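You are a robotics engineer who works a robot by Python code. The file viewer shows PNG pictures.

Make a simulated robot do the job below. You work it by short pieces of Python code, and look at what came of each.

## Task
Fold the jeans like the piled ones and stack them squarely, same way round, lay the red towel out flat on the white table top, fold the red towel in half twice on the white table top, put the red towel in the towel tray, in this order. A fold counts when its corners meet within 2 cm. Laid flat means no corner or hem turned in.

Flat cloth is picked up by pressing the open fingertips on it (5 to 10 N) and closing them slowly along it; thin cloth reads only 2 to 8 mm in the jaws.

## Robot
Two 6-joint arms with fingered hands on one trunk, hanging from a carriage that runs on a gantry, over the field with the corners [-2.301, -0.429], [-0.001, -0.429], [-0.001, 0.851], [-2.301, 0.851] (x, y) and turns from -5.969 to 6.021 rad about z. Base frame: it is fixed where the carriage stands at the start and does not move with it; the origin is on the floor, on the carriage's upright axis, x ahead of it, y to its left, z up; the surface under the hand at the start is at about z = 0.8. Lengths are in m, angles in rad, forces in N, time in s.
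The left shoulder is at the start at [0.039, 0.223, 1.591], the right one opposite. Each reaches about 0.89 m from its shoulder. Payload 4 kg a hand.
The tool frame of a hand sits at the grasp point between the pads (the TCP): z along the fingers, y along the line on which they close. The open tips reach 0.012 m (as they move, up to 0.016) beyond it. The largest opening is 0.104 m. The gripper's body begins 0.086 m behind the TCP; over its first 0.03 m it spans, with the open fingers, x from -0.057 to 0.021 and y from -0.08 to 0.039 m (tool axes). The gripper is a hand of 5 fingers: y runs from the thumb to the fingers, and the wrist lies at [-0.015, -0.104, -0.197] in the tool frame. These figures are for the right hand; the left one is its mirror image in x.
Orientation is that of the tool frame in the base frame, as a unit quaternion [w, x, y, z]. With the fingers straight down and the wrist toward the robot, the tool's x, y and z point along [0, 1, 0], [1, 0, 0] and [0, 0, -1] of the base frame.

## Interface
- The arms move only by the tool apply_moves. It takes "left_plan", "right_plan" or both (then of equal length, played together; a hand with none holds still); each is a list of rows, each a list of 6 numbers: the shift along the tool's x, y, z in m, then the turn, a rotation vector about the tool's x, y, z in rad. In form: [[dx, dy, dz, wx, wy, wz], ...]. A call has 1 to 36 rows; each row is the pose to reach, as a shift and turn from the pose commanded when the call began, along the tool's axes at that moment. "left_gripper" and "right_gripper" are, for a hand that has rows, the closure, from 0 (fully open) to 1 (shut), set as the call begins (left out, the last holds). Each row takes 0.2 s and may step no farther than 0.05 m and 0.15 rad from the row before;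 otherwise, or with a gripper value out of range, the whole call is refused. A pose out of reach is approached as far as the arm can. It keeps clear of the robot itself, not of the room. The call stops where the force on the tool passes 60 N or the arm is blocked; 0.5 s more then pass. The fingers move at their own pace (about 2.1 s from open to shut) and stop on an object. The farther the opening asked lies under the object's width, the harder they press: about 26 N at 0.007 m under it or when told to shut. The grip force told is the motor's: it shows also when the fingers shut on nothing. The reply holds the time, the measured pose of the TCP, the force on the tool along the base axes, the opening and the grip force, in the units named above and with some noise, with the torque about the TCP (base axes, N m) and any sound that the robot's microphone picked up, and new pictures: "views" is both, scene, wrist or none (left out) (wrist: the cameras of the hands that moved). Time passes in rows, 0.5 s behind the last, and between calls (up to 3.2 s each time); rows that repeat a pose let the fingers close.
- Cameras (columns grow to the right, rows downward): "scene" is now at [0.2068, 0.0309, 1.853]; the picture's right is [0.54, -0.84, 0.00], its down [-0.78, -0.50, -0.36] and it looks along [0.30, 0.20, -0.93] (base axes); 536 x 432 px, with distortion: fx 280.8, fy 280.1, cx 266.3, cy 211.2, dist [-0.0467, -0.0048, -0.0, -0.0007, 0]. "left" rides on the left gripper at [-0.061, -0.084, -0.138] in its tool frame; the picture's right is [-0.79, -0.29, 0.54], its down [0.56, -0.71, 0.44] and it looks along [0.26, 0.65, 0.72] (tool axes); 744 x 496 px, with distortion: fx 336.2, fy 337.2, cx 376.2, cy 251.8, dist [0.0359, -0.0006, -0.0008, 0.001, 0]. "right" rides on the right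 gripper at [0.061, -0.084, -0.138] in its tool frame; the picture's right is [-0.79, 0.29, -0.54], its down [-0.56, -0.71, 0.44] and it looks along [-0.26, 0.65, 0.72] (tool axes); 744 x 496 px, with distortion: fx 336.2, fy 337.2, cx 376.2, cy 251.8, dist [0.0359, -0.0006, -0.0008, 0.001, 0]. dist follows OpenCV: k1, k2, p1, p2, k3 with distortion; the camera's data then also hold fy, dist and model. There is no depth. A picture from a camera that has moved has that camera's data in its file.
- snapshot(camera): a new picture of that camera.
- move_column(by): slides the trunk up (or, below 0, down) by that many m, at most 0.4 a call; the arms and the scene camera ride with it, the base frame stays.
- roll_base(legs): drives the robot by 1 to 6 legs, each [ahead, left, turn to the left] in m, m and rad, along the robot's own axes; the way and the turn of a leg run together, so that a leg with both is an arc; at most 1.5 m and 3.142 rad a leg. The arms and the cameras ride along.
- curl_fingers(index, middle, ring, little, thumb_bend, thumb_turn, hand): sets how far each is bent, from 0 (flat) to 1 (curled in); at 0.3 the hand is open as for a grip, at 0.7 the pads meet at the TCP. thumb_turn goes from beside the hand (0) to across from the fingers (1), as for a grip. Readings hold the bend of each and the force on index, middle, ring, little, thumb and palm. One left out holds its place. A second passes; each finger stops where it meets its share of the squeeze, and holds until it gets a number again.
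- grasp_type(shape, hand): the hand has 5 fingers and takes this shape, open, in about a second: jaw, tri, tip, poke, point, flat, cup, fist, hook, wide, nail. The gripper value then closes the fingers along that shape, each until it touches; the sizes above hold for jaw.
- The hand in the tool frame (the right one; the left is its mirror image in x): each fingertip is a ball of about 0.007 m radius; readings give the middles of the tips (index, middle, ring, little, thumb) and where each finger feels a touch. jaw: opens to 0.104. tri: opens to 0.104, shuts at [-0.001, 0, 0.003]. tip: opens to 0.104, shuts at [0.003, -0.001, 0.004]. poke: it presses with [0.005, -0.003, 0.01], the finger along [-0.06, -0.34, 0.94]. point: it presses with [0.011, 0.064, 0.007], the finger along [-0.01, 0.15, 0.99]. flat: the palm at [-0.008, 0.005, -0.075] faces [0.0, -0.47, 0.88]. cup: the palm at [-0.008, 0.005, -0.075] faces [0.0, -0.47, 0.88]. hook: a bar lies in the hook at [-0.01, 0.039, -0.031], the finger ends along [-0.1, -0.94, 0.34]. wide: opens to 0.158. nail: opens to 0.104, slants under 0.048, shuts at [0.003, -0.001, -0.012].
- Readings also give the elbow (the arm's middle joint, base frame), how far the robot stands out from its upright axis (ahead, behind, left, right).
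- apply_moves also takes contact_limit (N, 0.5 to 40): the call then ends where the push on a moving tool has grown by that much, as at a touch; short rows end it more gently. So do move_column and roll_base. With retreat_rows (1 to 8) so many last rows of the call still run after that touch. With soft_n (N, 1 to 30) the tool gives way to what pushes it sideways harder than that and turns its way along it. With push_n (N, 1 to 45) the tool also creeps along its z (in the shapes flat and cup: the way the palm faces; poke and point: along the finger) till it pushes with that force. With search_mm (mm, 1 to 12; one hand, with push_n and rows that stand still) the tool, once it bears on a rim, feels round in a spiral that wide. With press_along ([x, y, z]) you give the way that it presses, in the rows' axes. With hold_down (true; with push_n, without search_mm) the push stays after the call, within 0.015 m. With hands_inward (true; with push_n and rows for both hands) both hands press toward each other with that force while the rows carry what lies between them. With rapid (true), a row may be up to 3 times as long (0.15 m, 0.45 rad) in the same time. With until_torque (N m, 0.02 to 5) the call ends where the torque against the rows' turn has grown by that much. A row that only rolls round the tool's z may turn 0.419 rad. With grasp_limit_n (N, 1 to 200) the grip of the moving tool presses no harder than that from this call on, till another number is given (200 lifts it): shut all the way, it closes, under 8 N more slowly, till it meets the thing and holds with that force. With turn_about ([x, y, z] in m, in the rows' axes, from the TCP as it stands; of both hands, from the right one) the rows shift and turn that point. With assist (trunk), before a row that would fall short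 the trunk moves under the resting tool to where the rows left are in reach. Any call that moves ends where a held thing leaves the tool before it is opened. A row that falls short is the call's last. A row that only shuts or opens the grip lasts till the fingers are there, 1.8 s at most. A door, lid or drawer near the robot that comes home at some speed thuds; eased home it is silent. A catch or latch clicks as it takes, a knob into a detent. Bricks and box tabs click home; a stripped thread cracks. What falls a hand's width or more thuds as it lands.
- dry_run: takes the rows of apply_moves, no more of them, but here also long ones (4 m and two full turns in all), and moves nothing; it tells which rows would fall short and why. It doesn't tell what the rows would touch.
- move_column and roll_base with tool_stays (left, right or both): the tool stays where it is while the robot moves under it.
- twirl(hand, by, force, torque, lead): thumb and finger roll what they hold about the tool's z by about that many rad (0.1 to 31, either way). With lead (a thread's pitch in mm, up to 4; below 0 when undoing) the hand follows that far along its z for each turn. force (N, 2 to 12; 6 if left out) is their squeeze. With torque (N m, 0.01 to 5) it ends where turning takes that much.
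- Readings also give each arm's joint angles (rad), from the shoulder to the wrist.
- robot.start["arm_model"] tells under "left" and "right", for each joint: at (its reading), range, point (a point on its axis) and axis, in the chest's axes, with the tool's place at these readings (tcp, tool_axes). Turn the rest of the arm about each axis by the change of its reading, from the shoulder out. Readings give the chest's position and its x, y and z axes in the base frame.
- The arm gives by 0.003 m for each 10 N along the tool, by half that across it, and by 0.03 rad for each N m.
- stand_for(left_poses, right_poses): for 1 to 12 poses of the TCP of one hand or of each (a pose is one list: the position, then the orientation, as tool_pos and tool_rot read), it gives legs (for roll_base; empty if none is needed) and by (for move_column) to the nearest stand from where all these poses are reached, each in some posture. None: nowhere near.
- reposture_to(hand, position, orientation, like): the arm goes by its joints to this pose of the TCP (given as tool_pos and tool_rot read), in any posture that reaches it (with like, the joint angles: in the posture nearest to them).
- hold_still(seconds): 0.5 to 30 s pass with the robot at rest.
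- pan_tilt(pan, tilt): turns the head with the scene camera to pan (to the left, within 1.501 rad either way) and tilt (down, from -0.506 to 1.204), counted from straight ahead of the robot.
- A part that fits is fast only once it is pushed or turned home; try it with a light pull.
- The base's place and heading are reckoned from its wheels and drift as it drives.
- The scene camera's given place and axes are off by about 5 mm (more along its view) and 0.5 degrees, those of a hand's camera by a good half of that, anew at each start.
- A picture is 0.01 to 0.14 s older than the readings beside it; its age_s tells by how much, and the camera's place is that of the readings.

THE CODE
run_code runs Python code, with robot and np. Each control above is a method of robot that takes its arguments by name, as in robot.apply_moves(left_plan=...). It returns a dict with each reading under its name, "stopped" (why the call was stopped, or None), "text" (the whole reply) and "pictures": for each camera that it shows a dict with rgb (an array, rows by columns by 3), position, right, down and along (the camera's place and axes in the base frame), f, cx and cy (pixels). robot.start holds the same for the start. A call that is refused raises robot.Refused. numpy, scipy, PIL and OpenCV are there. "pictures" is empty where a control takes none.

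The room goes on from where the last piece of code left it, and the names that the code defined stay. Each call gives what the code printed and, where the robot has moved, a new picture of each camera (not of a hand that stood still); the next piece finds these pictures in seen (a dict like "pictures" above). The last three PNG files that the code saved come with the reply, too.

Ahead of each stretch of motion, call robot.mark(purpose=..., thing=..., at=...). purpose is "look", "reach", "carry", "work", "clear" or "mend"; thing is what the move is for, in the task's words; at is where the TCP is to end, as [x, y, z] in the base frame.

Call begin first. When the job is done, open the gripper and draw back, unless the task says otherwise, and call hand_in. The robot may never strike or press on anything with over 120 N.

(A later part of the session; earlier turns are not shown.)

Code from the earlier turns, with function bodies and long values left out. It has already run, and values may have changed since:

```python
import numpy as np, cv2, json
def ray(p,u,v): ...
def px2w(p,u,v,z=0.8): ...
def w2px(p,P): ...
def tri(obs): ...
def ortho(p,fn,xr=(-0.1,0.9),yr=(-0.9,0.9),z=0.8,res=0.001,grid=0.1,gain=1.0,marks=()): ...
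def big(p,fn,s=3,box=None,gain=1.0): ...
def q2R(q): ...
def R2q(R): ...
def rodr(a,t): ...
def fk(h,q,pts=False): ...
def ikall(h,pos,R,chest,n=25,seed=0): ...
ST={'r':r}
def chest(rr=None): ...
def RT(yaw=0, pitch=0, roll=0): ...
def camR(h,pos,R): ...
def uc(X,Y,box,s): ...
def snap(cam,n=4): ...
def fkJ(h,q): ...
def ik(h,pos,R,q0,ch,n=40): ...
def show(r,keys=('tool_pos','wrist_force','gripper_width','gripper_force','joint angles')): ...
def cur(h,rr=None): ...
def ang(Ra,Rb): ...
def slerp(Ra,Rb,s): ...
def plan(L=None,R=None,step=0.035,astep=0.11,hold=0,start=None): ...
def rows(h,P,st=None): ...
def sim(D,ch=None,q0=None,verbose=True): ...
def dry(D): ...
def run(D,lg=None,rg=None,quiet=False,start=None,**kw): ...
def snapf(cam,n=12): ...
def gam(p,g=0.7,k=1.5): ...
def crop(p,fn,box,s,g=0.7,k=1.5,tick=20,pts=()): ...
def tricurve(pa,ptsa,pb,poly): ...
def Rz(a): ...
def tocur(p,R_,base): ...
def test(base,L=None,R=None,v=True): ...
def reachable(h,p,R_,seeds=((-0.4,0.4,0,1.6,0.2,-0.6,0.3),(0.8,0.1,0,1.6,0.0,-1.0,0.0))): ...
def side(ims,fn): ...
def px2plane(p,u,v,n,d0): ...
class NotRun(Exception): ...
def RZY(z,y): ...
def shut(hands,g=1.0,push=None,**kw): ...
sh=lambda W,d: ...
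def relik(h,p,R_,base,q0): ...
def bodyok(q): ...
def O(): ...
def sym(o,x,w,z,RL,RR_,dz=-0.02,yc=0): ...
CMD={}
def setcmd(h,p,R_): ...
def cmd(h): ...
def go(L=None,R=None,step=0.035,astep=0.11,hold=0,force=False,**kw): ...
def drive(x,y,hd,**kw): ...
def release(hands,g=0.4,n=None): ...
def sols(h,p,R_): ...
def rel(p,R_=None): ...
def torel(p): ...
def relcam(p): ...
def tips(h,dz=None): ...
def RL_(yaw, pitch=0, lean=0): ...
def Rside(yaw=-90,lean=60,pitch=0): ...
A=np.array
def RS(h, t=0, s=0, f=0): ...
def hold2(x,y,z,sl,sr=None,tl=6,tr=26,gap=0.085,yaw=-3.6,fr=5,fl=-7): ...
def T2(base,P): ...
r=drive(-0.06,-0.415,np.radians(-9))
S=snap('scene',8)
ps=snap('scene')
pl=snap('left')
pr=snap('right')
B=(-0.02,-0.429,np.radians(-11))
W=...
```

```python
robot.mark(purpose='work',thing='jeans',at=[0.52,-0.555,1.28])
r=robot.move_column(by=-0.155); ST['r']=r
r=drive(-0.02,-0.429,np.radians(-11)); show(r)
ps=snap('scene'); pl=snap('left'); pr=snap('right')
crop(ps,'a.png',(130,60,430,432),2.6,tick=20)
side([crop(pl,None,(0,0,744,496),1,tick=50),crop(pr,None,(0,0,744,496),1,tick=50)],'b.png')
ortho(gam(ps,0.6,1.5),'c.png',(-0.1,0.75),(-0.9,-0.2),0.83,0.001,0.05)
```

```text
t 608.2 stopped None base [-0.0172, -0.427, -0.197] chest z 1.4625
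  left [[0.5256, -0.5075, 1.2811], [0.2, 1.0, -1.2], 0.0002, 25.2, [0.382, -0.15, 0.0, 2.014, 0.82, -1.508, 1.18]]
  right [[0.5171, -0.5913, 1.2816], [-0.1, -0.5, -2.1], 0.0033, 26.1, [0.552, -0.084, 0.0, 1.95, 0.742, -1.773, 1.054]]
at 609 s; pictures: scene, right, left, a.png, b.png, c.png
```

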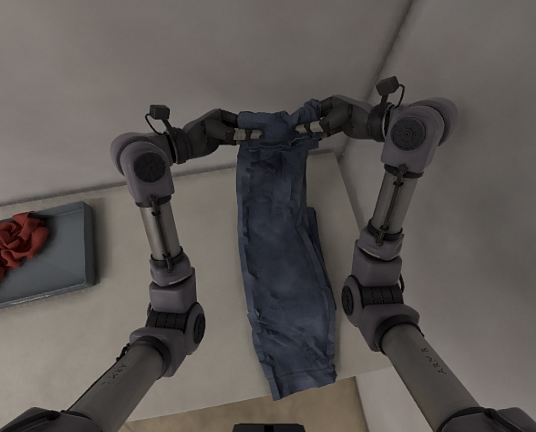

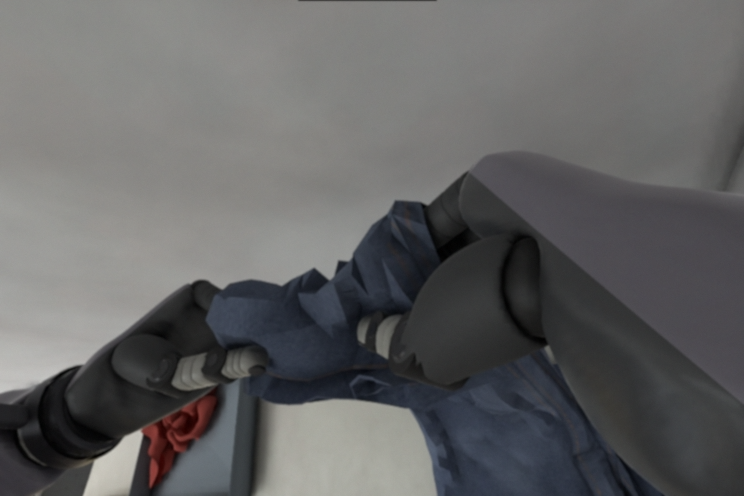

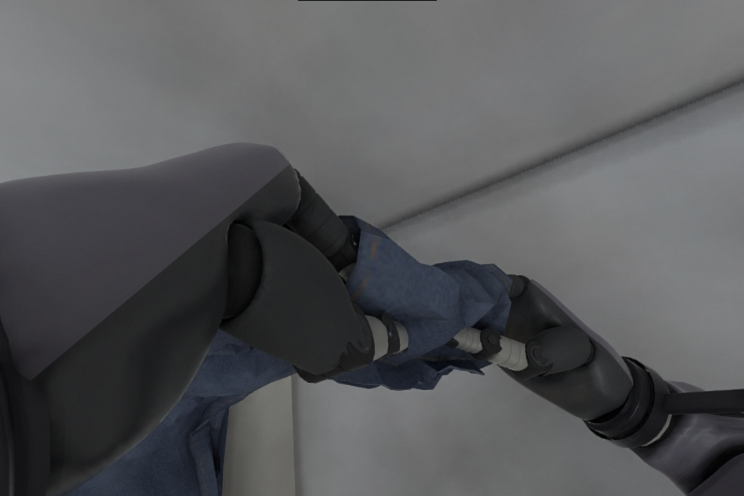

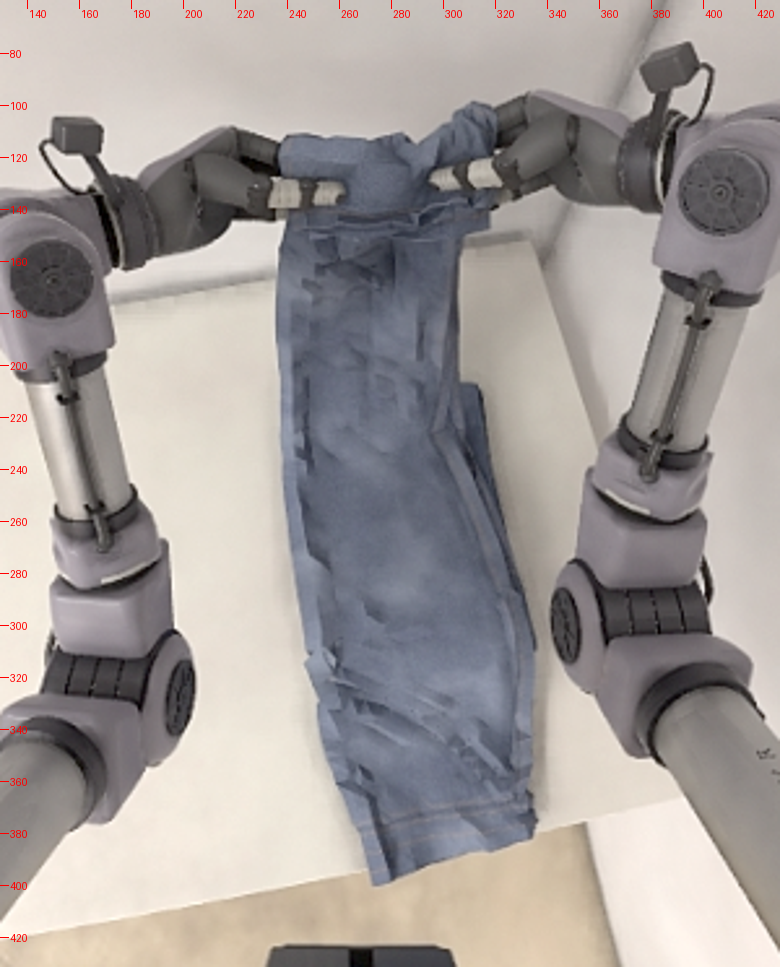

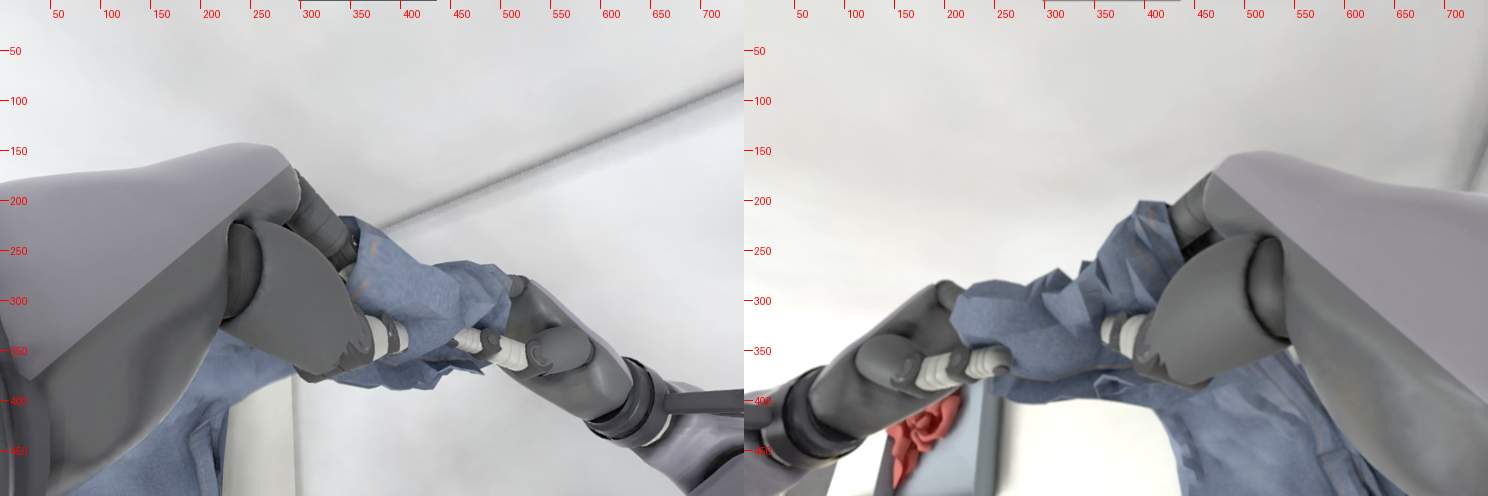

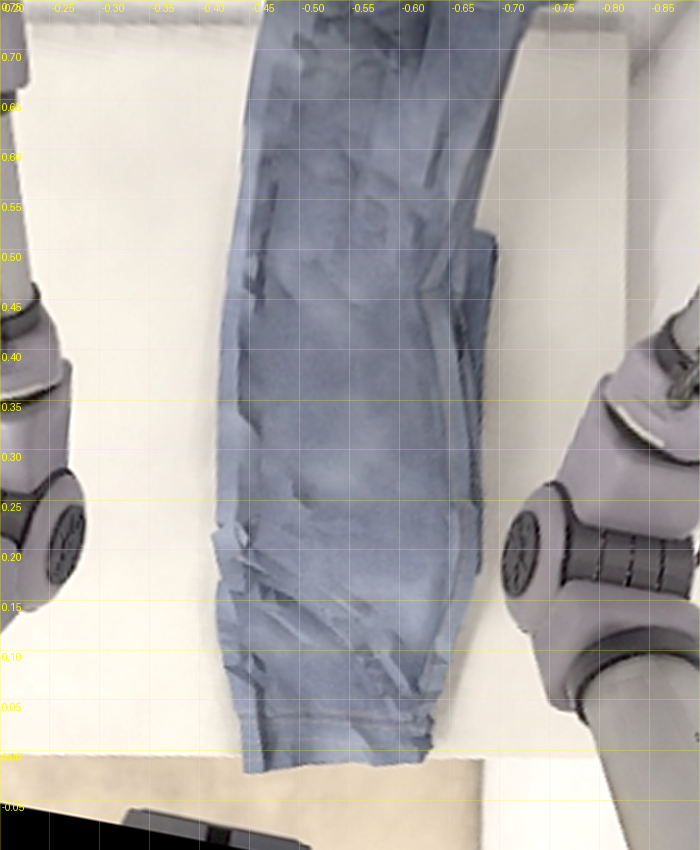

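```python
CMD.clear()
W=[hold2(0.61,-0.555,1.16,30,30,tr=28,yaw=-2),hold2(0.605,-0.557,1.08,38,38,tr=31,yaw=0),hold2(0.53,-0.567,1.00,46,46,tl=9,tr=34,yaw=1),hold2(0.44,-0.577,0.945,55,55,tl=12,tr=36,yaw=2)]
for w in W: print('wrist R',(w[1][0]+w[1][1]@A([-0.015,-0.104,-0.197])).round(3))
D=plan([w[0] for w in W],[w[1] for w in W],step=0.025); sim(D); print(dry(D)[:300])
```

```text
wrist R [ 0.538 -0.771  1.281]
wrist R [ 0.564 -0.773  1.214]
wrist R [ 0.519 -0.781  1.143]
wrist R [ 0.46  -0.789  1.09 ]
 sim left n 19 maxdq 0.09 end [ 0.1  -0.22  0.    1.45  0.69 -1.24  1.03] min|q5| 1.16 bad []
 sim right n 19 maxdq 0.15 end [ 0.52 -0.01  0.    0.99  0.68 -1.65  0.58] min|q5| 1.43 bad []
left hand would fall short: row 18, 19 (row 18: the arm would meet the robot's body; short by 0.008 m and 0.017 rad; another posture of the arm reaches the last pose; with assist the robot looks for a place from which the rows are in reach)
left fingertips at the last pose, as now bent (base frame):
at 610 s; pictures: scene
```

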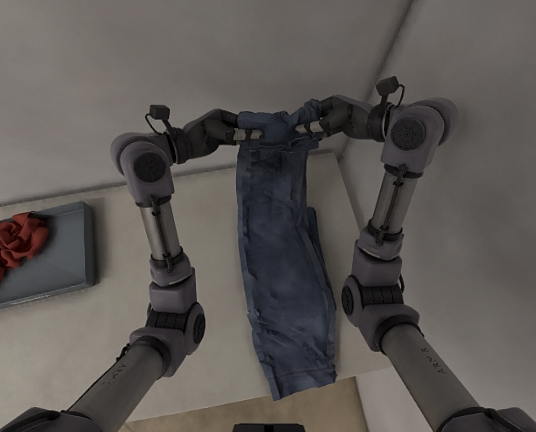

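```python
def okp(L=None,R=None,step=0.05):
    D=plan(L,R,step=step,astep=0.15); return dry(D).split('\n')[0]
for z in (0.945,0.90):
  for sl,tl,fl in [(55,12,-7),(55,4,-7),(45,4,-7),(55,8,0),(55,8,-15),(65,8,-7),(65,8,5),(45,8,-15),(55,0,5)]:
    w=hold2(0.425,-0.577,z,sl,55,tl=tl,tr=36,yaw=2,fl=fl)
    print(z,sl,tl,fl,(w[0][0]+w[0][1]@A([0.015,-0.104,-0.197])).round(3),okp([W[2][0],w[0]],[W[2][1],w[1]])[:130])
```

```text
0.945 55 12 -7 [ 0.401 -0.336  1.045] left hand would fall short: row 8, 9 (row 8: the arm would meet the robot's body; short by 0.006 m and 0.0 rad; another posture of
0.945 55 4 -7 [ 0.378 -0.332  1.029] left hand would fall short: row 9 (row 9: the arm would meet the robot's body; short by 0.046 m and 0.07 rad; another posture of t
0.945 45 4 -7 [ 0.365 -0.331  1.018] left hand would fall short: row 9 (row 9: the arm would meet the robot's body; short by 0.042 m and 0.035 rad; another posture of 
0.945 55 8 0 [ 0.365 -0.339  1.037] left hand would fall short: row 8, 9 (row 8: the arm would meet the robot's body; short by 0.023 m and 0.035 rad; another posture 
0.945 55 8 -15 [ 0.418 -0.331  1.037] every row is in reach
0.945 65 8 -7 [ 0.406 -0.335  1.045] left hand would fall short: row 9 (row 9: the arm would meet the robot's body; short by 0.045 m and 0.122 rad; another posture of 
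0.945 65 8 5 [ 0.365 -0.343  1.045] left hand would fall short: row 8, 9 (row 8: the arm would meet the robot's body; short by 0.033 m and 0.105 rad; another posture 
0.945 45 8 -15 [ 0.403 -0.328  1.027] every row is in reach
0.945 55 0 5 [ 0.326 -0.348  1.022] left hand would fall short: row 8, 9 (row 8: the arm would meet the robot's body; short by 0.036 m and 0.122 rad; another posture 
0.9 55 12 -7 [ 0.401 -0.336  1.   ] left hand would fall short: row 9 (row 9: the arm would meet the robot's body; short by 0.012 m and 0.017 rad; another posture of 
0.9 55 4 -7 [ 0.378 -0.332  0.984] every row is in reach
0.9 45 4 -7 [ 0.365 -0.331  0.973] every row is in reach
0.9 55 8 0 [ 0.365 -0.339  0.992] left hand would fall short: row 8, 9 (row 8: the arm would meet the robot's body; short by 0.015 m and 0.017 rad; another posture 
0.9 55 8 -15 [ 0.418 -0.331  0.992] every row is in reach
0.9 65 8 -7 [ 0.406 -0.335  1.   ] every row is in reach
0.9 65 8 5 [ 0.365 -0.343  1.   ] left hand would fall short: row 8, 9 (row 8: the arm would meet the robot's body; short by 0.028 m and 0.087 rad; another posture 
0.9 45 8 -15 [ 0.403 -0.328  0.982] every row is in reach
0.9 55 0 5 [ 0.326 -0.348  0.977] left hand would fall short: row 8, 9 (row 8: the arm would meet the robot's body; short by 0.034 m and 0.087 rad; another posture
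at 610 s; pictures: scene
```

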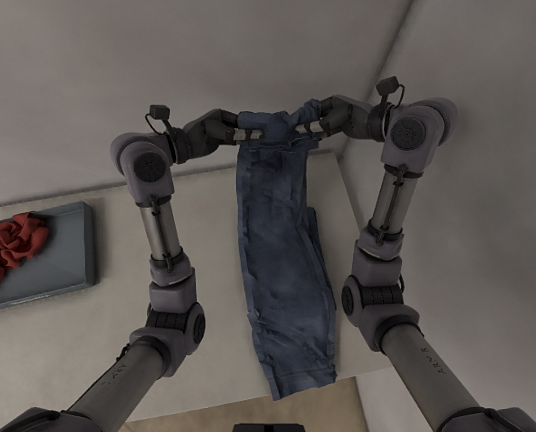

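```python
robot.mark(purpose='work',thing='jeans',at=[0.44,-0.577,0.945])
W=[hold2(0.61,-0.555,1.16,30,30,tr=28,yaw=-2,fl=-9),hold2(0.605,-0.557,1.08,38,38,tr=31,yaw=0,fl=-12),hold2(0.53,-0.567,1.00,46,46,tl=8,tr=34,yaw=1,fl=-14),hold2(0.44,-0.575,0.945,55,55,tl=10,tr=36,yaw=2,fl=-16)]
r=go(L=[w[0] for w in W],R=[w[1] for w in W],step=0.022,hold=1)
ps=snap('scene'); pl=snap('left'); pr=snap('right')
crop(ps,'a.png',(170,130,420,432),3.2,tick=20)
side([crop(pl,None,(0,0,744,496),1,tick=50),crop(pr,None,(0,0,744,496),1,tick=50)],'b.png')
ortho(gam(ps,0.6,1.5),'c.png',(-0.1,0.75),(-0.9,-0.2),0.85,0.001,0.05)
```

```text
t 614.5 stopped None base [-0.017, -0.4271, -0.197] chest z 1.4625
  left [[0.437, -0.5337, 0.9444], [0.1, 1.0, -0.6], 0.0002, 26.9, [0.178, -0.182, 0.0, 1.349, 0.773, -1.323, 0.934]]
  right [[0.4455, -0.6176, 0.945], [0.4, -0.3, -0.9], 0.0033, 26.3, [0.517, -0.016, 0.0, 0.995, 0.682, -1.644, 0.585]]
  > left joints allow a turn about the tool's z of: [1.222, -0.175]
  > right joints allow a turn about the tool's z of: [0.698, -0.873]
at 614 s; pictures: scene, right, left, a.png, b.png, c.png
```

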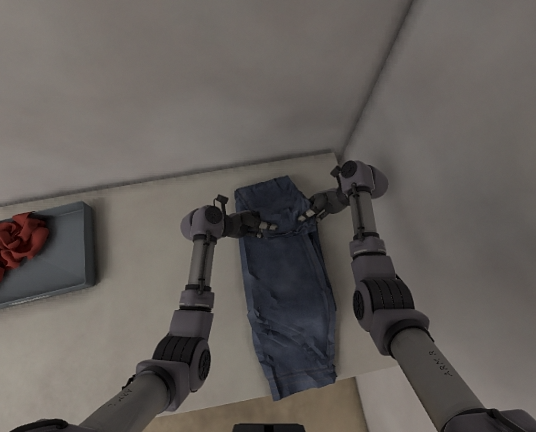

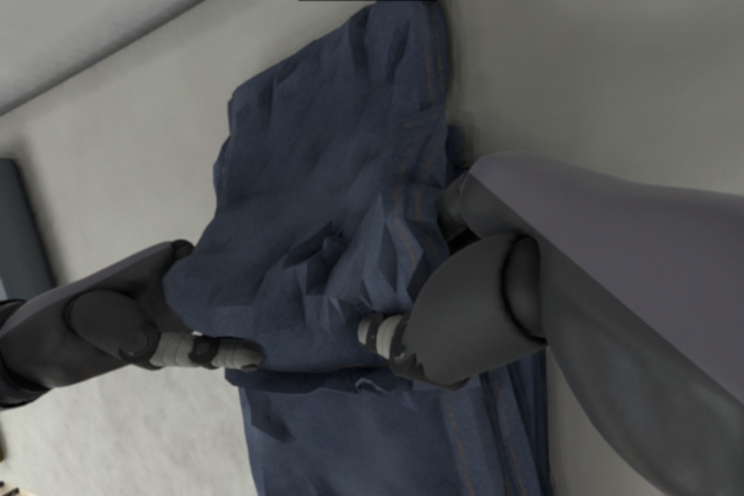

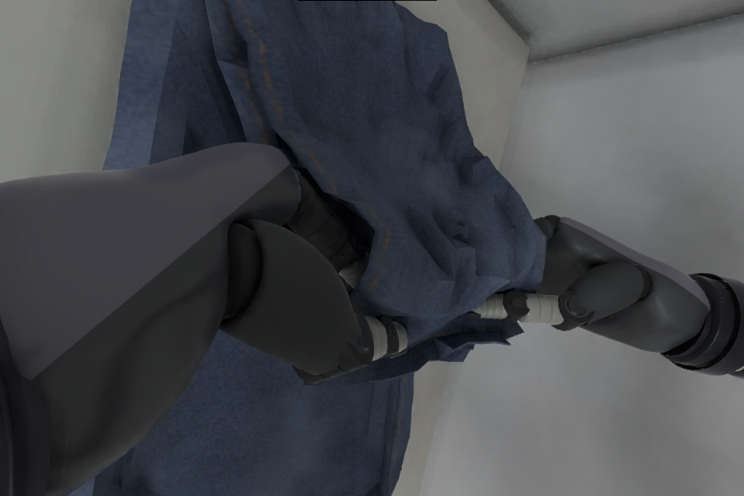

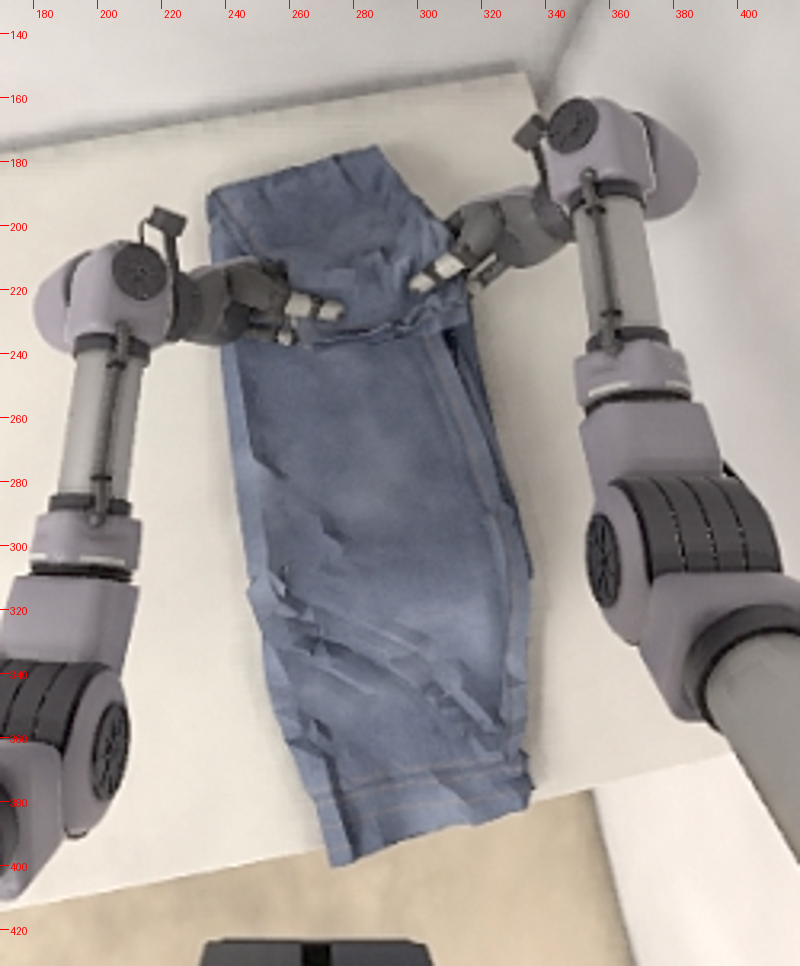

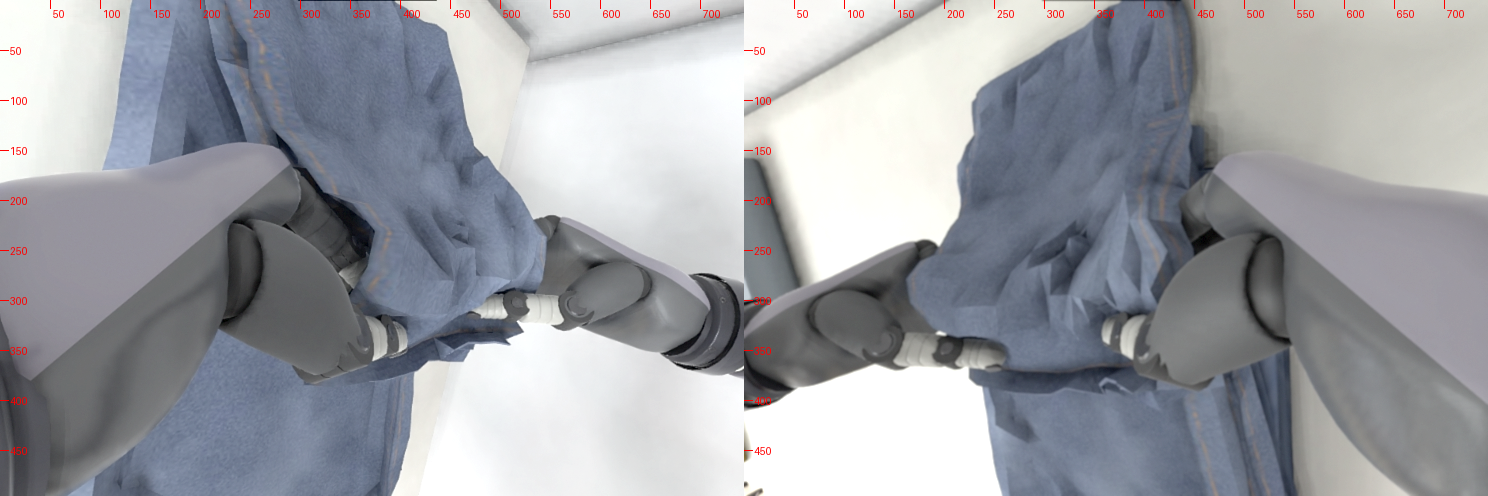

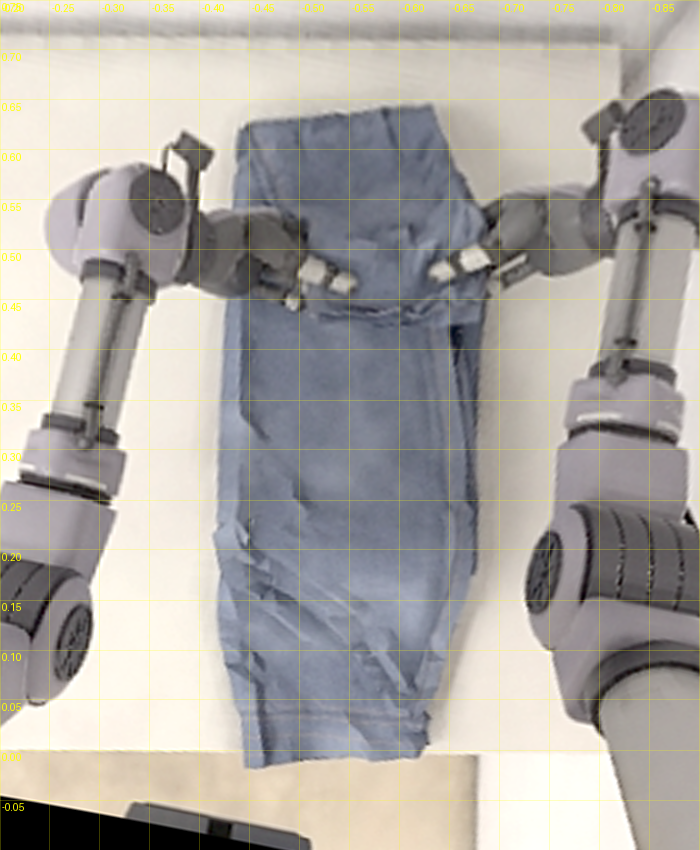

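```python
crop(ps,'a.png',(220,165,330,250),9,tick=10)
crop(pr,'b.png',(150,0,600,450),2,tick=25)
print('left fold corner',tri([(ps,234.5,190),(pr,231,100)]))
print('right fold corner',tri([(ps,287,175),(pr,378,2)]))
for z in (0.83,0.85,0.87):
    print(z,px2w(ps,234.5,190,z).round(3),px2w(ps,287,175,z).round(3),px2w(pr,231,100,z).round(3),px2w(pr,378,2,z).round(3))
print('waist',[px2w(ps,u,v,0.82).round(3) for u,v in((274,400),(335,381))])
print('hem L',tri([(ps,264,237),(pr,226,378)]))
```

```text
left fold corner (array([ 0.626, -0.44 ,  0.836]), [0.0038460323659972825, 0.0038460323659969572])
right fold corner (array([ 0.619, -0.622,  0.893]), [0.003920373462012647, 0.003920373462012842])
0.83 [ 0.633 -0.44   0.83 ] [ 0.656 -0.635  0.83 ] [ 0.625 -0.436  0.83 ] [ 0.651 -0.599  0.83 ]
0.85 [ 0.623 -0.441  0.85 ] [ 0.645 -0.631  0.85 ] [ 0.615 -0.456  0.85 ] [ 0.64  -0.606  0.85 ]
0.87 [ 0.613 -0.441  0.87 ] [ 0.635 -0.627  0.87 ] [ 0.605 -0.476  0.87 ] [ 0.628 -0.614  0.87 ]
waist [array([-0.023, -0.446,  0.82 ]), array([-0.012, -0.626,  0.82 ])]
hem L (array([ 0.409, -0.505,  0.949]), [0.002362244630496221, 0.0023622446304962363])
at 614 s; pictures: a.png, b.png
```

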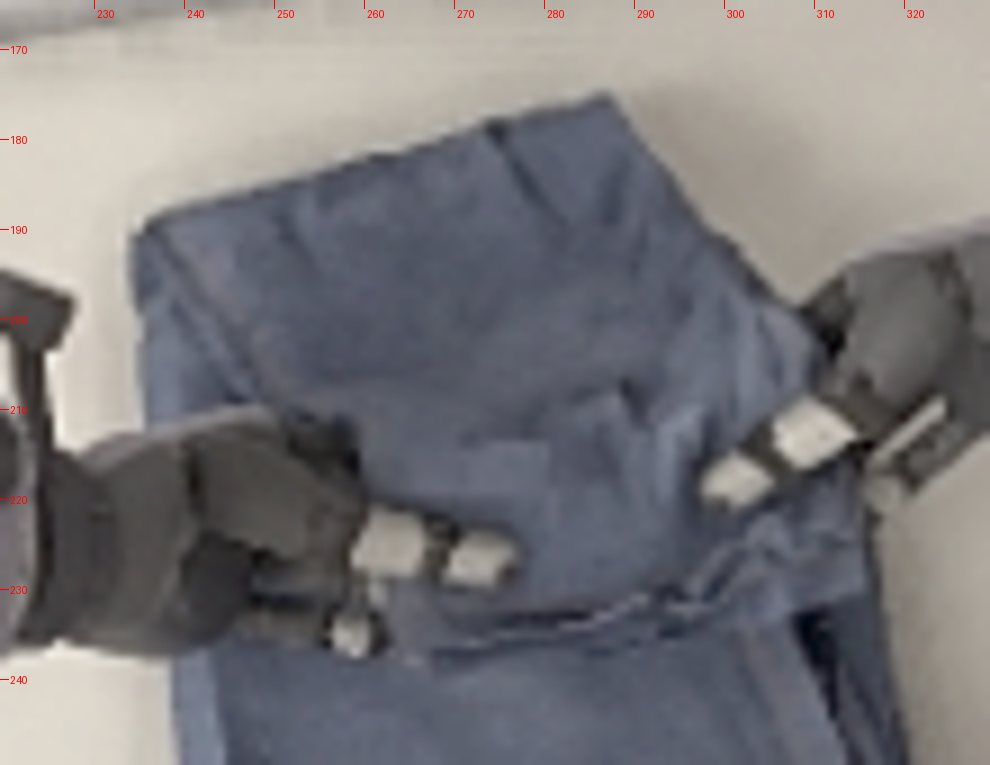

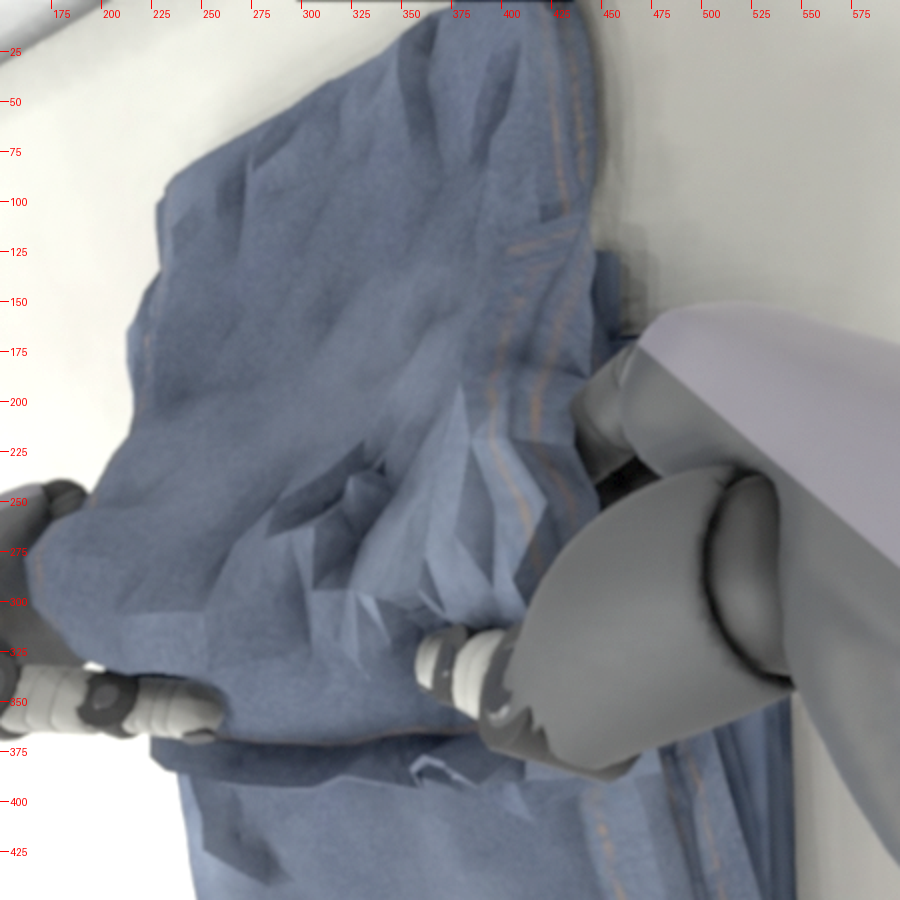

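```python
def lowest(h,P):
    p,R_=P; sg=1 if h=='right' else -1
    pts=[(0.006,0.007,0.004),(-0.01,0.007,0.004),(-0.026,0.008,0),(-0.045,0.009,-0.012),(0.008,0.033,-0.02),(-0.03,0.035,-0.025),(-0.05,0.033,-0.035),(-0.05,0.03,-0.07),(-0.05,0.02,-0.1)]
    return np.array([(p+R_@A([sg*a,b,c]))[2]-0.009 for a,b,c in pts]).round(3)
w=hold2(0.425,-0.568,0.905,60,66,tl=12,tr=36,yaw=3,fl=-17,gap=0.098)
print(lowest('left',w[0]),lowest('right',w[1]))
print('wrist R',(w[1][0]+w[1][1]@A([-0.015,-0.104,-0.197])).round(3))
w2=((w[0][0]+A([-0.07,0.04,0.005]),w[0][1]),(w[1][0]+A([-0.08,-0.005,0.005]),w[1][1]))
w3=((w[0][0]+A([-0.09,0.10,0.08]),w[0][1]),(w[1][0]+A([-0.10,-0.005,0.08]),w[1][1]))
print(okp([w[0]],[w[1]]))
print(okp([w[0],w2[0],w3[0]],[w[1],w2[1],w3[1]],step=0.02))
```

```text
[0.892 0.885 0.876 0.867 0.873 0.854 0.847 0.853 0.865] [0.891 0.885 0.88  0.876 0.873 0.86  0.858 0.869 0.885]
wrist R [ 0.476 -0.787  1.042]
every row is in reach
every row is in reach
at 614 s; pictures: scene
```

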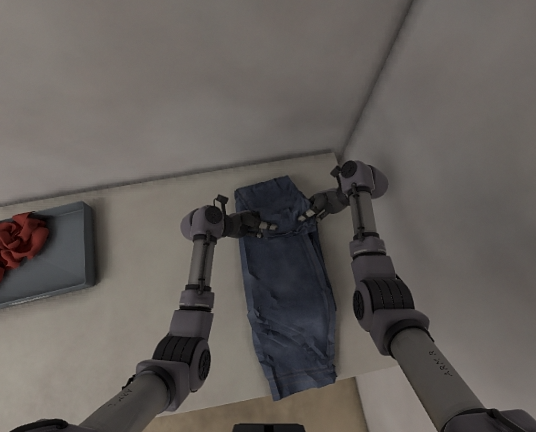

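```python
w=hold2(0.43,-0.568,0.922,60,64,tl=12,tr=36,yaw=3,fl=-17,gap=0.098)
w=(w[0],(w[1][0]-A([0,0,0.006]),w[1][1]))
R2=hold2(0.43,-0.568,0.922,60,58,tl=12,tr=58,yaw=3,fl=-17)[1][1]
w2=((w[0][0]+A([-0.025,0.07,0.003]),w[0][1]),(w[1][0]+A([-0.03,-0.055,0.003]),R2))
w3=((w[0][0]+A([-0.06,0.11,0.09]),w[0][1]),(w[1][0]+A([-0.07,-0.05,0.09]),R2))
for q in (w,w2,w3): print('wrist R',(q[1][0]+q[1][1]@A([-0.015,-0.104,-0.197])).round(3),lowest('right',q[1]).min())
D=plan([w[0],w2[0],w3[0]],[w[1],w2[1],w3[1]],step=0.02); sim(D); print(dry(D)[:250])
```

```text
wrist R [ 0.476 -0.787  1.055] 0.869
wrist R [ 0.48  -0.792  1.092] 0.883
wrist R [ 0.44  -0.787  1.179] 0.97
 sim left n 11 maxdq 0.09 end [-0.1   0.1   0.    1.91  1.   -1.58  1.21] min|q5| 1.35 bad []
 sim right n 11 maxdq 0.22 end [ 0.42 -0.03  0.    1.4   0.43 -2.01  0.45] min|q5| 1.58 bad [(9, 0.017), (10, 0.041)]
right hand would fall short: row 10, 11 (row 10: joint 5 at its end (1 is at the shoulder); short by 0.014 m and 0.0 rad; another posture of the arm reaches the last pose; with assist the robot looks for a place from which the rows are in reach)
left
at 614 s; pictures: scene
```

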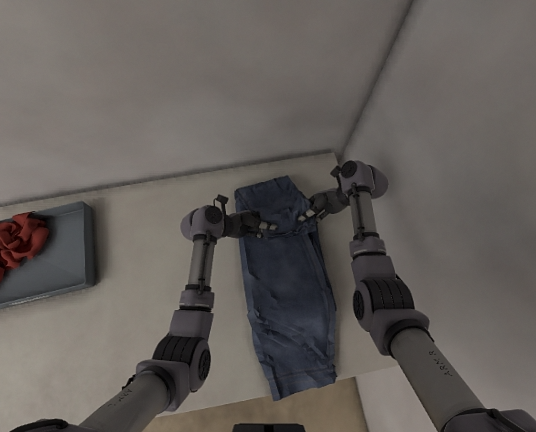

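```python
R2=hold2(0.43,-0.568,0.922,60,52,tl=12,tr=57,yaw=3,fl=-17)[1][1]
R3=hold2(0.43,-0.568,0.922,60,30,tl=12,tr=57,yaw=3,fl=-17)[1][1]
w2=((w[0][0]+A([-0.025,0.07,0.003]),w[0][1]),(w[1][0]+A([-0.025,-0.052,0.0]),R2))
w3=((w[0][0]+A([-0.06,0.11,0.07]),w[0][1]),(w[1][0]+A([-0.06,-0.052,0.06]),R3))
for q in (w,w2,w3): print('wrist R',(q[1][0]+q[1][1]@A([-0.015,-0.104,-0.197])).round(3),lowest('right',q[1]).min())
D=plan([w[0],w2[0],w3[0]],[w[1],w2[1],w3[1]],step=0.02); sim(D); d=dry(D); print(d[:150])
if d.startswith('every row'):
    robot.mark(purpose='work',thing='jeans',at=[0.43,-0.568,0.92])
    r=go(L=[w[0]],R=[w[1]],step=0.012,quiet=True)
    robot.mark(purpose='clear',thing='jeans',at=[0.37,-0.55,0.99])
    r=release(['left','right'],0.68,n=4)
    print([r[h+'_gripper_width'] for h in('left','right')],[r[h+'_wrist_force'] for h in('left','right')])
    r=go(L=[w2[0]],R=[w2[1]],step=0.015,astep=0.08)
    ps=snap('scene'); pl=snap('left'); pr=snap('right')
    crop(ps,'a.png',(190,150,400,300),4.5,tick=20)
    side([crop(pl,None,(0,0,744,496),1,tick=50),crop(pr,None,(0,0,744,496),1,tick=50)],'b.png')
```

```text
wrist R [ 0.476 -0.787  1.055] 0.869
wrist R [ 0.465 -0.791  1.095] 0.882
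wrist R [ 0.359 -0.788  1.164] 0.95
 sim left n 10 maxdq 0.09 end [-0.1   0.09  0.    1.85  0.99 -1.54  1.16] min|q5| 1.35 bad []
 sim right n 10 maxdq 0.23 end [ 0.17  0.01  0.    1.7   0.5  -1.72  0.28] min|q5| 1.58 bad []
every row is in reach
left fingertips at the last pose, as now bent (base frame): [[0.369, -0.416, 0.994], [0.356, -0.41, 0.986], [0.345, -0.4, 0.98],
[0.0337, 0.0361] [[0.1, 1.0, -1.3], [0.0, 1.1, -0.3]]
t 619.7 stopped None base [-0.017, -0.4271, -0.197] chest z 1.4625
  left [[0.4001, -0.4511, 0.9264], [0.2, -0.3, 0.2], 0.0337, 0.1, [0.066, -0.017, 0.0, 1.464, 0.906, -1.426, 0.965]]
  right [[0.4095, -0.6689, 0.9169], [1.2, 0.4, -0.4], 0.0361, 0.1, [0.543, -0.026, 0.0, 0.923, 0.401, -1.693, 0.278]]
  > left joints allow a turn about the tool's z of: [1.396, -1.396]
  > right joints allow a turn about the tool's z of: [0.873, -0.698]
at 620 s; pictures: scene, right, left, a.png, b.png
```

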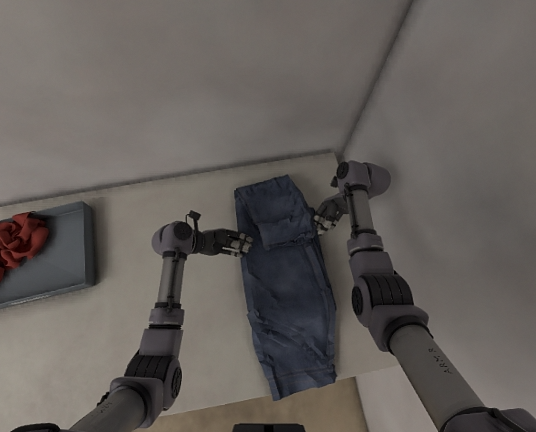

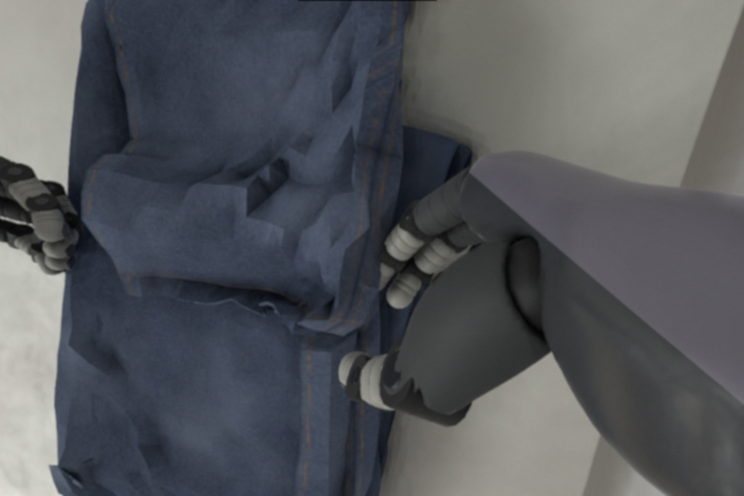

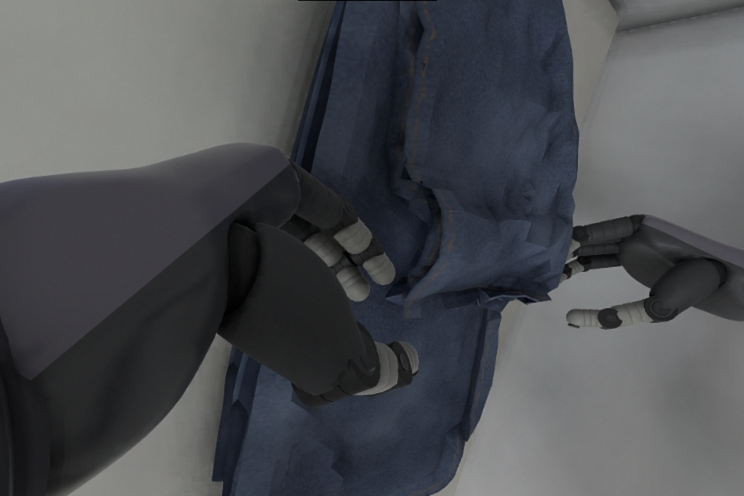

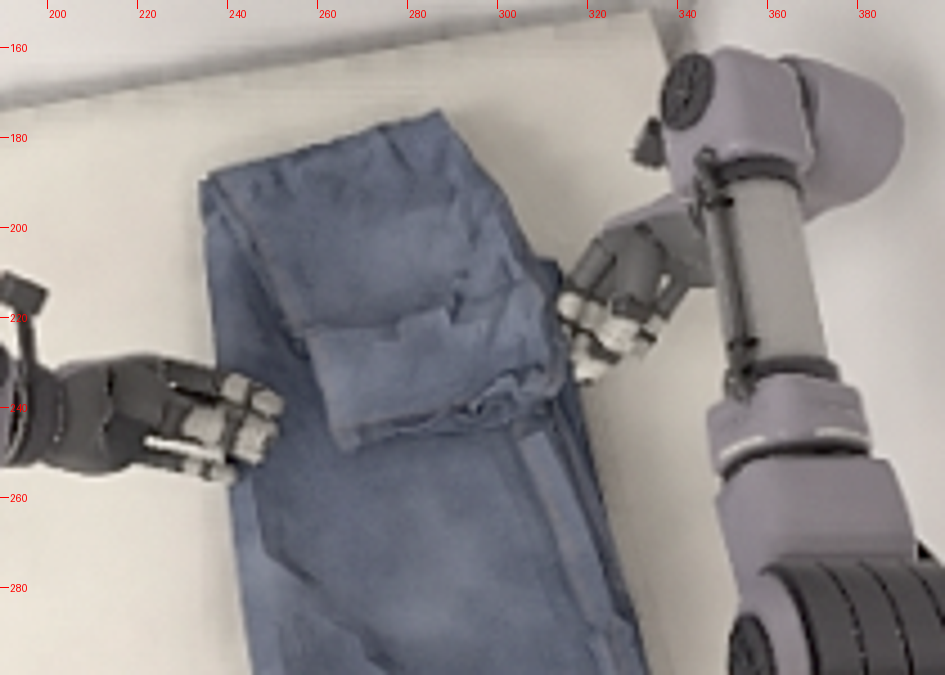

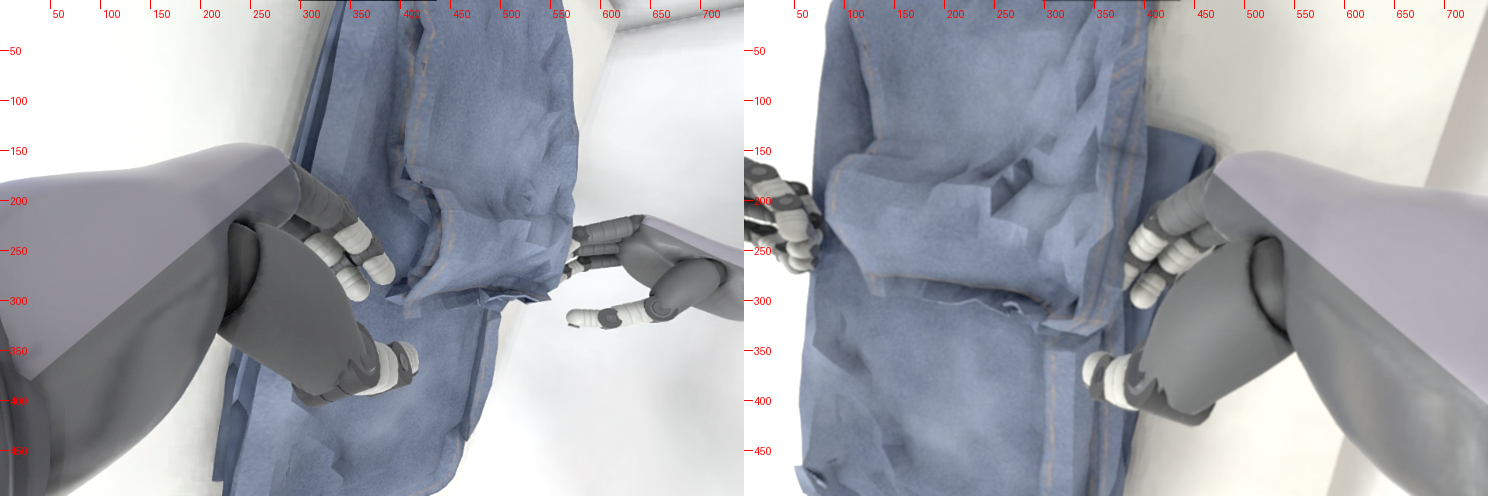

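```python
crop(pl,'a.png',(340,120,680,360),3.2,tick=20)
crop(pr,'b.png',(60,100,480,400),2.6,tick=20,pts=tips('right'))
print(np.round(tips('right'),3)); print([l for l in ST['r']['text'].split('\n') if 'touch' in l or 'finger' in l])
print('hem L',tri([(pl,407,316),(pr,130,296)]),'hem R',tri([(pl,551,299),(pr,345,335)]),'arch L',tri([(pl,441,215),(pr,85,190)]))
```

```text
[[ 0.425 -0.661  0.899]
 [ 0.417 -0.676  0.892]
 [ 0.412 -0.692  0.889]
 [ 0.41  -0.715  0.888]
 [ 0.392 -0.667  0.936]]
['left_finger forces: [0.0, 0.1, 0.0, 0.1, 0.0, 0.1]', 'left_fingertips: [[-0.0077, 0.0238, 0.0048], [0.0099, 0.0238, 0.0041], [0.0286, 0.0242, 0.0001], [0.0471, 0.025, -0.0118], [-0.0001, -0.0247, 0.0032]]', 'right_finger forces: [0.0, 0.0, 0.1, 0.1, 0.0, 0.1]', 'right_fingertips: [[0.0074, 0.0239, 0.0038], [-0.0107, 0.024, 0.0044], [-0.0275, 0.0242, 0.0002], [-0.0475, 0.0242, -0.0119], [0.0003, -0.0257, 0.0026]]']
hem L (array([ 0.382, -0.502,  0.894]), [0.0024954924456295838, 0.0024954924456296705]) hem R (array([ 0.402, -0.655,  0.915]), [0.003003734620998251, 0.0030037346209982065]) arch L (array([ 0.451, -0.488,  0.911]), [0.004918103018025401, 0.004918103018025623])
at 620 s; pictures: a.png, b.png
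```

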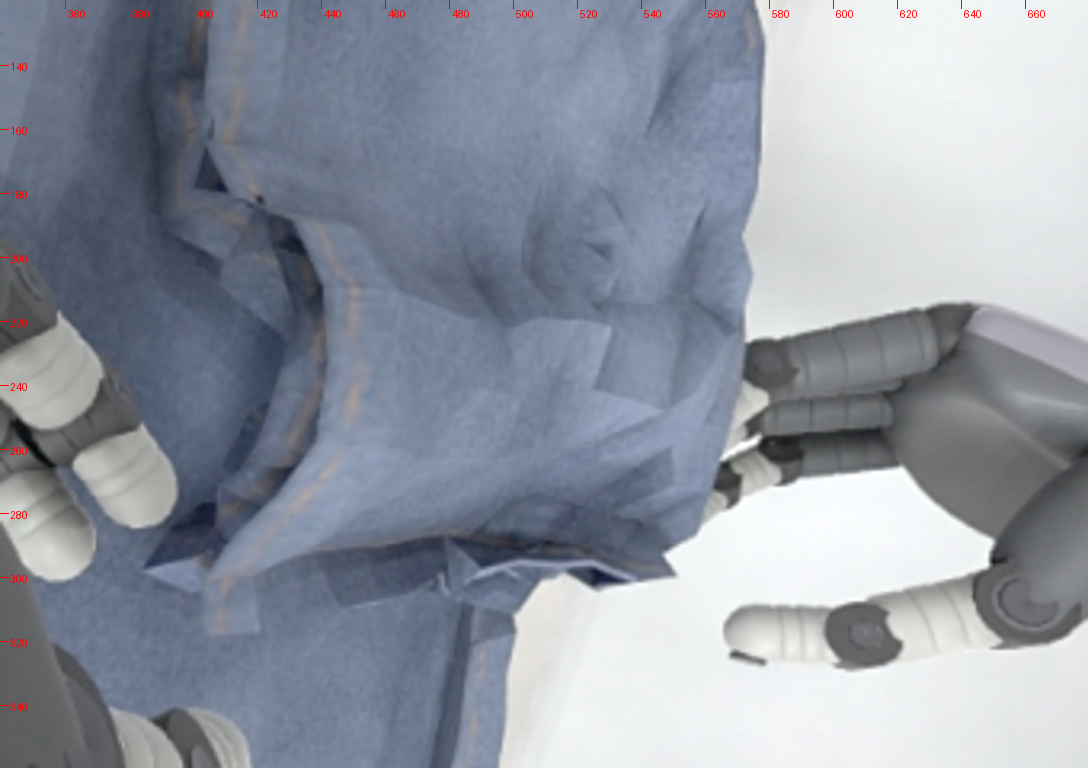

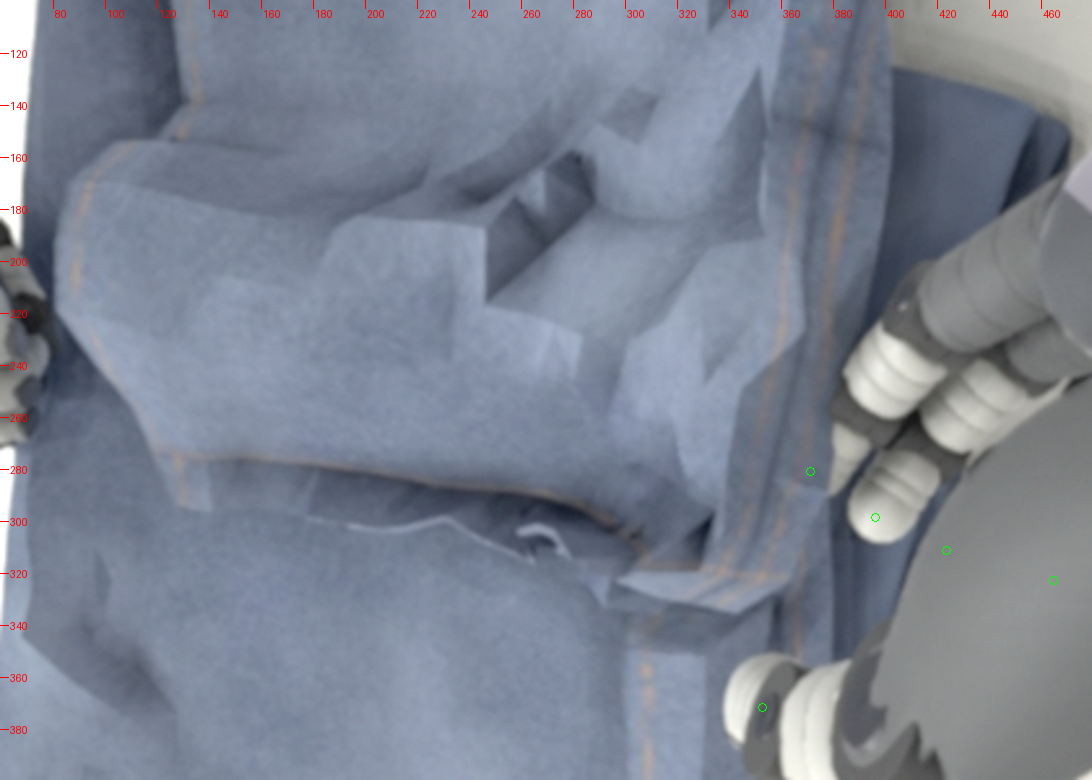

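```python
robot.mark(purpose='clear',thing='jeans',at=[0.345,-0.69,0.93])
R2b=hold2(0.43,-0.568,0.922,60,44,tl=12,tr=62,yaw=3,fl=-17)[1][1]
P=(A([0.345,-0.686,0.915]),R2b)
print('wrist R',(P[0]+P[1]@A([-0.015,-0.104,-0.197])).round(3),lowest('right',P).min())
r=go(R=[P],step=0.015,astep=0.08,hold=1)
ps=snap('scene'); pl=snap('left'); pr=snap('right')
crop(ps,'a.png',(190,150,400,300),4.5,tick=20)
side([crop(pl,None,(0,0,744,496),1,tick=50),crop(pr,None,(0,0,744,496),1,tick=50)],'b.png')
```

```text
wrist R [ 0.382 -0.793  1.107] 0.887
t 621.4 stopped None base [-0.017, -0.4271, -0.197] chest z 1.4625
  left [[0.4004, -0.4512, 0.9264], [-1.1, -0.4, -0.2], 0.0337, 0.0, [0.066, -0.017, 0.0, 1.463, 0.906, -1.426, 0.965]]
  right [[0.3434, -0.6858, 0.9148], [0.3, 0.1, 0.1], 0.0361, 0.0, [0.246, 0.005, 0.0, 1.407, 0.379, -1.761, 0.211]]
  > right joints allow a turn about the tool's z of: [1.745, -1.222]
at 621 s; pictures: scene, right, a.png, b.png
```

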